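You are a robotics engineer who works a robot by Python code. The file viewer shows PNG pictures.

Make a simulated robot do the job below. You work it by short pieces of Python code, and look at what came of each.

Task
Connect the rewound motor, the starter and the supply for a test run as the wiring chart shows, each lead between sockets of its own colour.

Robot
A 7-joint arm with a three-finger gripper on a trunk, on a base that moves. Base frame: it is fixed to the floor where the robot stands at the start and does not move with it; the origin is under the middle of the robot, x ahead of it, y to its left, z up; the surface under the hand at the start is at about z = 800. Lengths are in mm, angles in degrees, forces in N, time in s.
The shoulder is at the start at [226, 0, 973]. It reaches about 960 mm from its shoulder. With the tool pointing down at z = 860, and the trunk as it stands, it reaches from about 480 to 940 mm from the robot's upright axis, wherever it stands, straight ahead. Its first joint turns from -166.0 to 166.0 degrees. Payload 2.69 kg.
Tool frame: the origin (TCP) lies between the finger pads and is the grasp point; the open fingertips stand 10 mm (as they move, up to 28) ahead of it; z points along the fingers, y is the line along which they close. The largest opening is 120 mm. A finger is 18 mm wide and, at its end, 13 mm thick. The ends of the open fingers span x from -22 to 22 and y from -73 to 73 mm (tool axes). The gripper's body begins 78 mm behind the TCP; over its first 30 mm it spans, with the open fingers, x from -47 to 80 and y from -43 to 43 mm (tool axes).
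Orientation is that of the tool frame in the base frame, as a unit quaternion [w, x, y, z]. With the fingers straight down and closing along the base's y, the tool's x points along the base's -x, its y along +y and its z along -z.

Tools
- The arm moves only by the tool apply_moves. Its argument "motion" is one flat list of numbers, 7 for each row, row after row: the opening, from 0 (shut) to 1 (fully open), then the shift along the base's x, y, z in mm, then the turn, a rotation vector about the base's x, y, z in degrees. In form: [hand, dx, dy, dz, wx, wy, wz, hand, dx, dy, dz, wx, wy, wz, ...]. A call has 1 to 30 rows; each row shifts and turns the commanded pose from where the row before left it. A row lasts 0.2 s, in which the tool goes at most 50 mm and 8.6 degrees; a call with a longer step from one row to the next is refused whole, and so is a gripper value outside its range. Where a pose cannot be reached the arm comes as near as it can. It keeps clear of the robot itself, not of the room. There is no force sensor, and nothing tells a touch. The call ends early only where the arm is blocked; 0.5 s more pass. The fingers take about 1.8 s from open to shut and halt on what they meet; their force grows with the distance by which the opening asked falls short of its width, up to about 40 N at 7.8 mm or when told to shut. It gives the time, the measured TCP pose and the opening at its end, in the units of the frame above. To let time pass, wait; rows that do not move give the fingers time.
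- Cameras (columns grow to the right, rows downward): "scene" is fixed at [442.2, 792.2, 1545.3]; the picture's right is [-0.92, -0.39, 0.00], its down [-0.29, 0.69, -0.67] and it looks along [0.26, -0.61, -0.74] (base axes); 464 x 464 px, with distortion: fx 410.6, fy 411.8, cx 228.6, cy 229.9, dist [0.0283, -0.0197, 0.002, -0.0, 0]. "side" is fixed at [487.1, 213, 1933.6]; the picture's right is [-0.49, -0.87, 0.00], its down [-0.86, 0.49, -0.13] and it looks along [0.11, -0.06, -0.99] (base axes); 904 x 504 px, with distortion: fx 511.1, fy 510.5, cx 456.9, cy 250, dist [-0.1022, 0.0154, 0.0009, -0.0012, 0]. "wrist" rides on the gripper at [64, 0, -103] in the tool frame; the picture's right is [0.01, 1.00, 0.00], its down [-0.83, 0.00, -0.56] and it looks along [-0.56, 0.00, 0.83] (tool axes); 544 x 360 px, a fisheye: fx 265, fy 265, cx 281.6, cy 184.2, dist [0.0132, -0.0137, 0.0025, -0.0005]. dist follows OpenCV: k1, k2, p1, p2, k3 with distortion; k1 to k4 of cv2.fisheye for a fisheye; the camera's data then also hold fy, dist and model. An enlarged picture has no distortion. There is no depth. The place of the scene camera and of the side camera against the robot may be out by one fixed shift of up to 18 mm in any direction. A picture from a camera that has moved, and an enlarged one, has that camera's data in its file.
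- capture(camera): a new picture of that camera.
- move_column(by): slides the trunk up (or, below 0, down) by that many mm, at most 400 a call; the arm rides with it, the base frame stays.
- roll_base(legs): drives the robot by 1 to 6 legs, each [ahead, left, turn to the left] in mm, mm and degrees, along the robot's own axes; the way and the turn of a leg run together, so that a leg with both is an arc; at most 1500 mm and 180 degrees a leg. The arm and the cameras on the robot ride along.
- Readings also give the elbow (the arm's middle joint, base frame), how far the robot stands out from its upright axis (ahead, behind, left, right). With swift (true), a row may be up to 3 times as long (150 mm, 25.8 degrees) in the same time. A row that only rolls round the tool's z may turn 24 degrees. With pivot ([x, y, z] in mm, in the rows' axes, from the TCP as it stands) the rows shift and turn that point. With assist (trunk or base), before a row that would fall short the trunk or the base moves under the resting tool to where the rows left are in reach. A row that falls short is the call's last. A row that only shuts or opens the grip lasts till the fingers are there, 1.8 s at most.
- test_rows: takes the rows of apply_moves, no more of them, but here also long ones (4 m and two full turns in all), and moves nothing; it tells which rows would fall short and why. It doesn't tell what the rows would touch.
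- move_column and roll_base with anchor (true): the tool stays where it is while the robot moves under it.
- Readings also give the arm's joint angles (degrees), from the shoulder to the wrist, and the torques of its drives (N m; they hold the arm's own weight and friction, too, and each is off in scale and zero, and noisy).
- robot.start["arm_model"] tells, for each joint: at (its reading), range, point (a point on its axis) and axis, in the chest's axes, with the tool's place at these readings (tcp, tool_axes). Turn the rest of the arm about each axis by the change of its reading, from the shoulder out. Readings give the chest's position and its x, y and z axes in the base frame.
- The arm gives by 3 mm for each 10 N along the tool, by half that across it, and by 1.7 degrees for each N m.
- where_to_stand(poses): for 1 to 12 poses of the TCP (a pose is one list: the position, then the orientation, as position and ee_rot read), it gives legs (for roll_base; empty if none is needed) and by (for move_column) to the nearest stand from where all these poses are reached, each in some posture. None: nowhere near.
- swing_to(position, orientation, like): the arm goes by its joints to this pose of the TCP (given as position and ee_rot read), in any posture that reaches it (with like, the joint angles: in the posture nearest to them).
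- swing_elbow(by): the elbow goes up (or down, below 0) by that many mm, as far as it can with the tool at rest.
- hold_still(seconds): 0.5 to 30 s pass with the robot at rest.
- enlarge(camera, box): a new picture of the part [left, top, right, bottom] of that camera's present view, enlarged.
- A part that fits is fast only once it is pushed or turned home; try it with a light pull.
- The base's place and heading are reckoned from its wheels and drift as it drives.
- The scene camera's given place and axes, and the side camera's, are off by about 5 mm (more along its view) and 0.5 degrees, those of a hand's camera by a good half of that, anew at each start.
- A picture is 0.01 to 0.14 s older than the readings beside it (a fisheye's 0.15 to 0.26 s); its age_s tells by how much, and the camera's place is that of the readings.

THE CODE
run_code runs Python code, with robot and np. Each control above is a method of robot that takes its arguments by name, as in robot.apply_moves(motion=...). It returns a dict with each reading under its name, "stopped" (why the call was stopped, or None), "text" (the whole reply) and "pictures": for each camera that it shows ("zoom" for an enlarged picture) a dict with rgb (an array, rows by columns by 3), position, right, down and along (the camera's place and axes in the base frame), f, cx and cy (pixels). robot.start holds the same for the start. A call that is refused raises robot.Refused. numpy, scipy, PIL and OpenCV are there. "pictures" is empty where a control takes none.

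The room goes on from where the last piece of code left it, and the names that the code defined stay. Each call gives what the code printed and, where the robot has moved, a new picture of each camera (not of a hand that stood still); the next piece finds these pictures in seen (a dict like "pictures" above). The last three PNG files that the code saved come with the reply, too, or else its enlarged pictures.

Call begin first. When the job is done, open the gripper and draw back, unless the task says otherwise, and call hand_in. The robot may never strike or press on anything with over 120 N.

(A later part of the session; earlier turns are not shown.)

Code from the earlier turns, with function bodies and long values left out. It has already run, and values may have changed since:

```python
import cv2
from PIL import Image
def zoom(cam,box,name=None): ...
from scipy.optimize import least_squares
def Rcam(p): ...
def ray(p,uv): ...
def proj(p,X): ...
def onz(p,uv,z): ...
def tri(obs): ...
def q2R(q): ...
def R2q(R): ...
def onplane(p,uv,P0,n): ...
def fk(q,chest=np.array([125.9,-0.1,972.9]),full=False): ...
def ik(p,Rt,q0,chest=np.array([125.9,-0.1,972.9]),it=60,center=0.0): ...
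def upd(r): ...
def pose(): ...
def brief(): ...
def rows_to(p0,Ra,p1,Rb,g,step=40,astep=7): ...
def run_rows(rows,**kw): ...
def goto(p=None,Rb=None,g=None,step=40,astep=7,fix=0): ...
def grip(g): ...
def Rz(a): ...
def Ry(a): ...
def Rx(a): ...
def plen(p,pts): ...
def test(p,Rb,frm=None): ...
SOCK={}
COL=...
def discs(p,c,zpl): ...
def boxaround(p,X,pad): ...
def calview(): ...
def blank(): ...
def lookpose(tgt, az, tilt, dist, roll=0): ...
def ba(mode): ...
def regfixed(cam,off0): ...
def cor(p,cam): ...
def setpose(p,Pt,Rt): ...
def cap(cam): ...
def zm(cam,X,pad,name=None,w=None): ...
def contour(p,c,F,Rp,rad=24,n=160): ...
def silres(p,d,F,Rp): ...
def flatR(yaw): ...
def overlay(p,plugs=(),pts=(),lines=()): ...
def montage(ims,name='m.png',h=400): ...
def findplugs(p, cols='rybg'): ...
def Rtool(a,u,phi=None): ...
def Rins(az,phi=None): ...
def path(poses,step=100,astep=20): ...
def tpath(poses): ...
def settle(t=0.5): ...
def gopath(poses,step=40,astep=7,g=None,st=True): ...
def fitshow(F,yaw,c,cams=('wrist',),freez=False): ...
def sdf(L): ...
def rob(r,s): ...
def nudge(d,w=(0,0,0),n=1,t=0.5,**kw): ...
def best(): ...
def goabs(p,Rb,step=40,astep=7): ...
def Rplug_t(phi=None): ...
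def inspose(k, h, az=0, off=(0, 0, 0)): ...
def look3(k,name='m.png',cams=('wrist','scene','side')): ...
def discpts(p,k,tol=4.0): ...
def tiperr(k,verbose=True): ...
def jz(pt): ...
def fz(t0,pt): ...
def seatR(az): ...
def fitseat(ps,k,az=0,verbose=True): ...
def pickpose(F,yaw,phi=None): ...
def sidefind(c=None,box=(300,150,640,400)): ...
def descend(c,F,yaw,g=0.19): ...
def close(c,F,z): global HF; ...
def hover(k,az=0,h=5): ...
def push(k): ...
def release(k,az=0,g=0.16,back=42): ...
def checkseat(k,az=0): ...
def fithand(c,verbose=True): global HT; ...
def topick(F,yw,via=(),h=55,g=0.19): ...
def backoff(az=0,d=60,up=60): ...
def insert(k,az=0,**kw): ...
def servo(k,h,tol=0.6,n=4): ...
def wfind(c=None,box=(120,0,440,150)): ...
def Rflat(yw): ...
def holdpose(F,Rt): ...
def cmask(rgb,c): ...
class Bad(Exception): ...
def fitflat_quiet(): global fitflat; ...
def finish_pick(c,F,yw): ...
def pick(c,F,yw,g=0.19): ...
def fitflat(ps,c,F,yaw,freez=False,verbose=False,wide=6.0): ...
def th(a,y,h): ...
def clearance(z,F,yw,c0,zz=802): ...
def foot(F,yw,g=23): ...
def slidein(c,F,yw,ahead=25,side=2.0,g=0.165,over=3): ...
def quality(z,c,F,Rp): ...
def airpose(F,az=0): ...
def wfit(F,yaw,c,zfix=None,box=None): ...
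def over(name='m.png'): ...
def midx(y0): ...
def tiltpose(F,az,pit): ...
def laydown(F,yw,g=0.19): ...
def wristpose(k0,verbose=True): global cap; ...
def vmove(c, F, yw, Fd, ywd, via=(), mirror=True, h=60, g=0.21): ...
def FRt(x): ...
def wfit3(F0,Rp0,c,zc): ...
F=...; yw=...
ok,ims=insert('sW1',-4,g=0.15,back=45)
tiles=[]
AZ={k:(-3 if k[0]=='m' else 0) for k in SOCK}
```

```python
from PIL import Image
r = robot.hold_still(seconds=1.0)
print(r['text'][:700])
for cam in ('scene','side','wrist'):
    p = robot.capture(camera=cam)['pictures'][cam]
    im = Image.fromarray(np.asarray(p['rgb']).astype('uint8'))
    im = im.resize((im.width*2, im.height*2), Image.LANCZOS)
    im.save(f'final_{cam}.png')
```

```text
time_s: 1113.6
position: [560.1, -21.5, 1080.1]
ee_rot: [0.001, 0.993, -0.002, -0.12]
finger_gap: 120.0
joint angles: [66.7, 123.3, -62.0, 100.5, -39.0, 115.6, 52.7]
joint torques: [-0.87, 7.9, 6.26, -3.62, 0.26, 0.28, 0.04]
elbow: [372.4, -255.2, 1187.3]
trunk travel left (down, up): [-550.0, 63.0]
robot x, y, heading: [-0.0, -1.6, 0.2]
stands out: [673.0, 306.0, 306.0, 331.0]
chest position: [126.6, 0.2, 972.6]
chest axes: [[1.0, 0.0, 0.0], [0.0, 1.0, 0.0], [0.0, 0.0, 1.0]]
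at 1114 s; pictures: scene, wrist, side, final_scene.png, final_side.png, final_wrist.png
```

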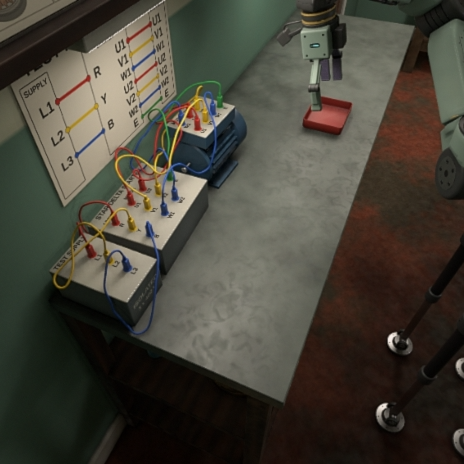

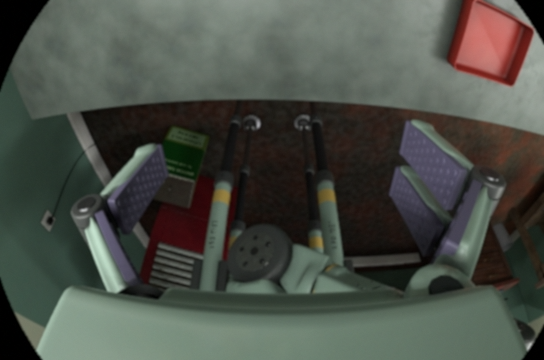

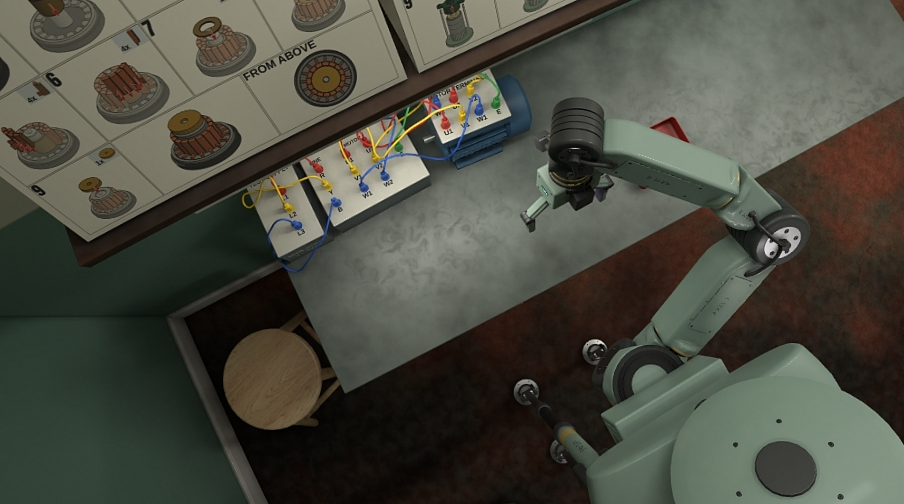

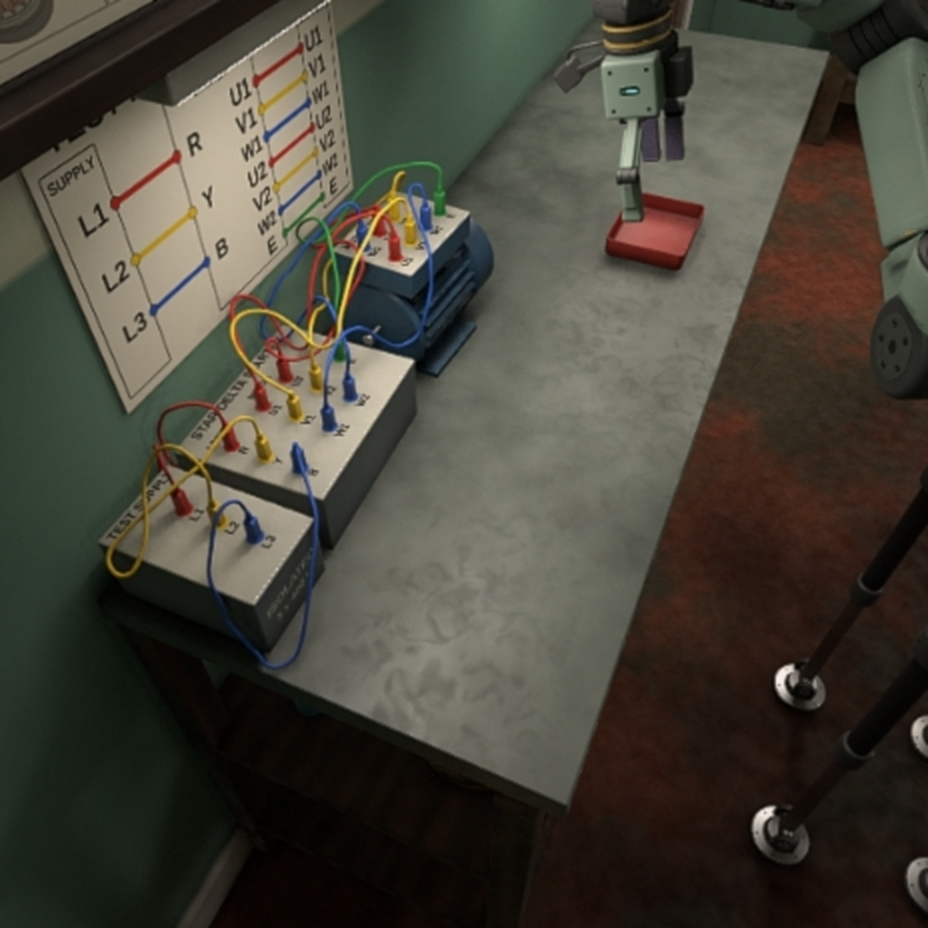

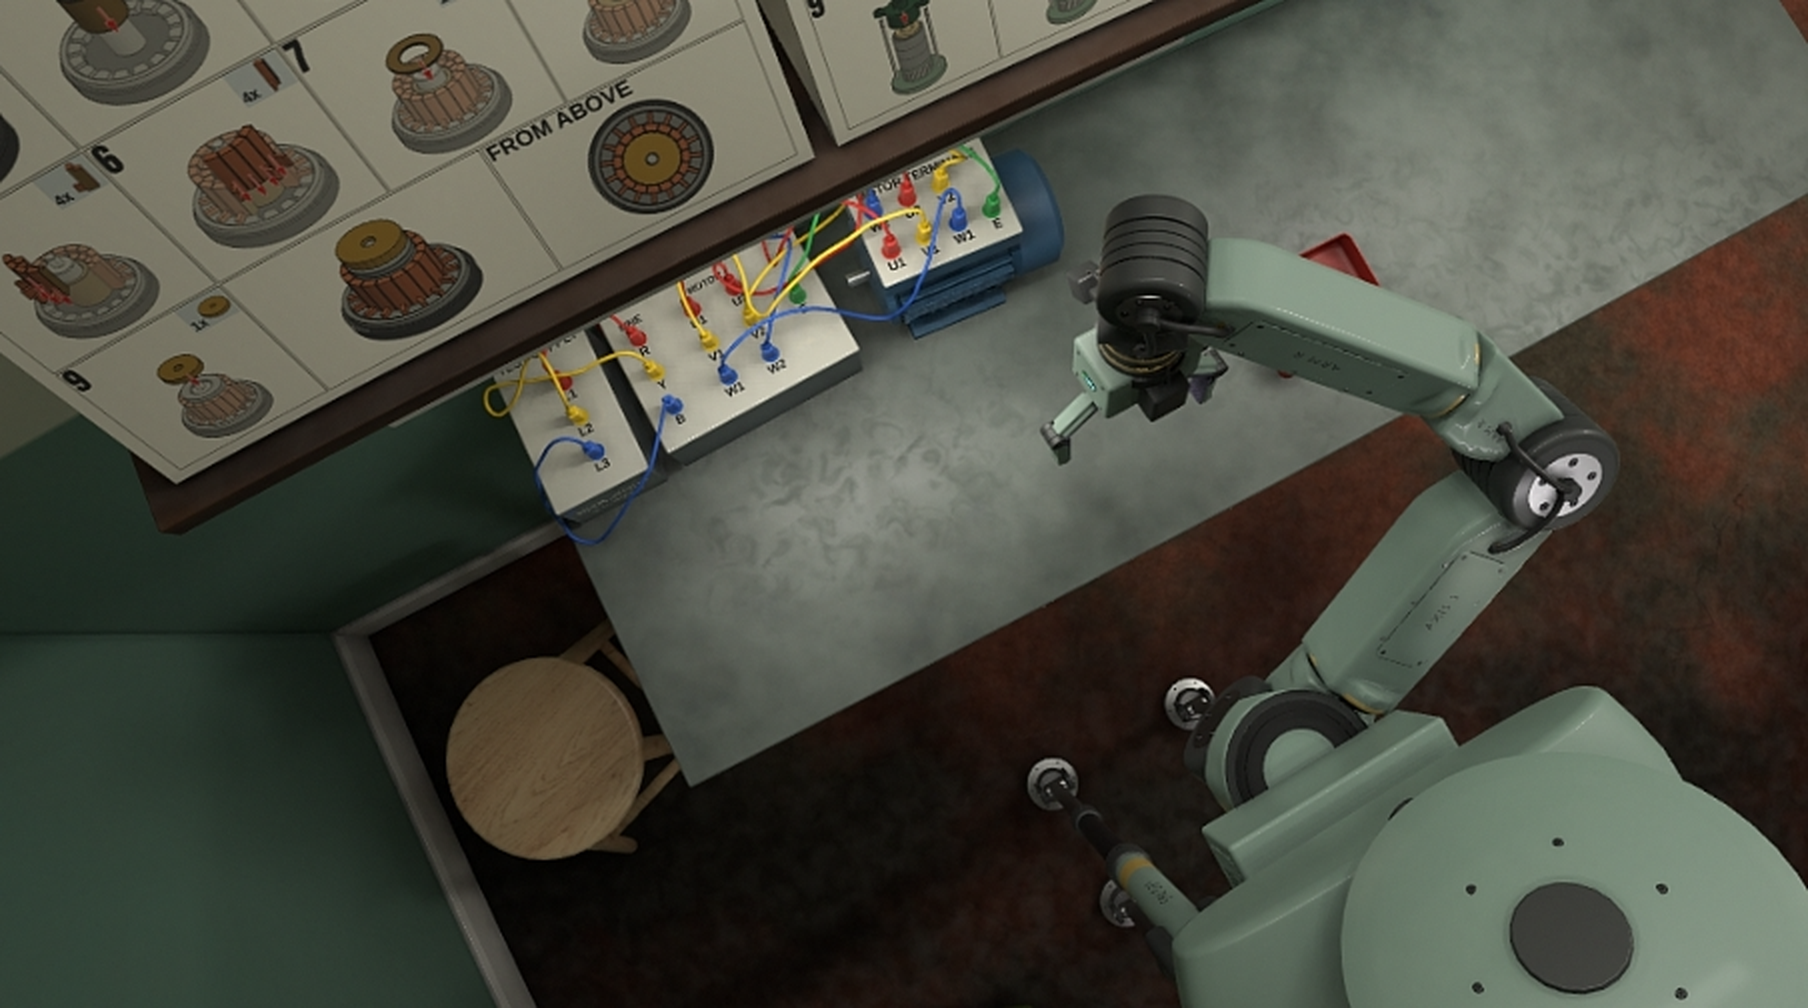

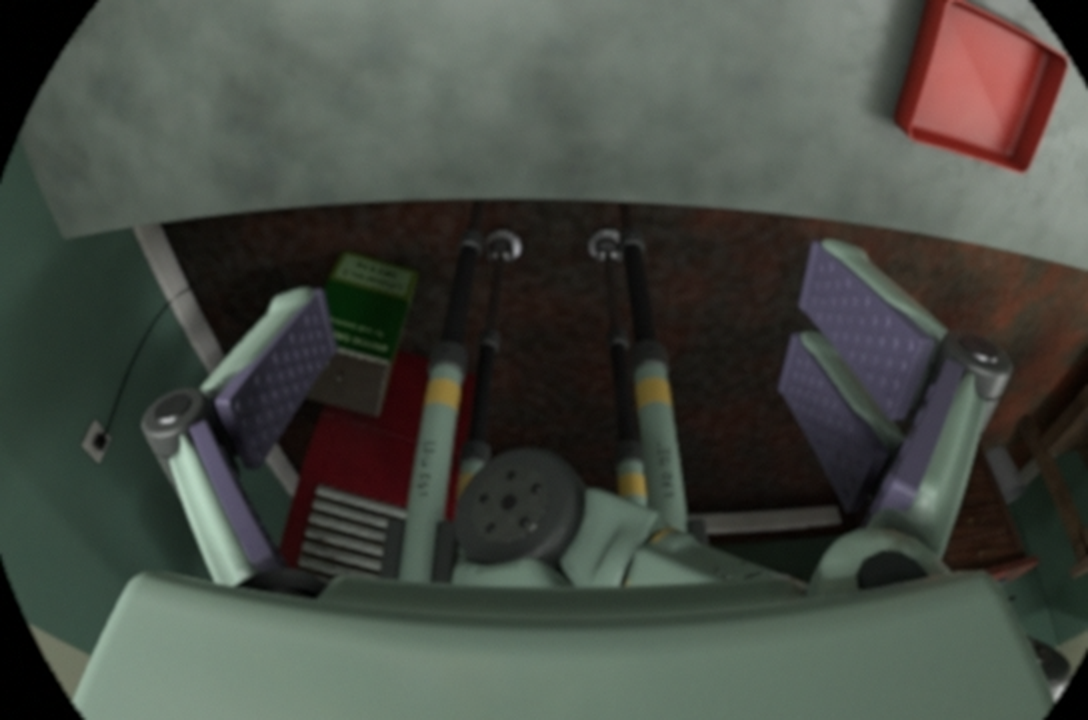

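Request:
hand_in()

```text
Handed in.
```

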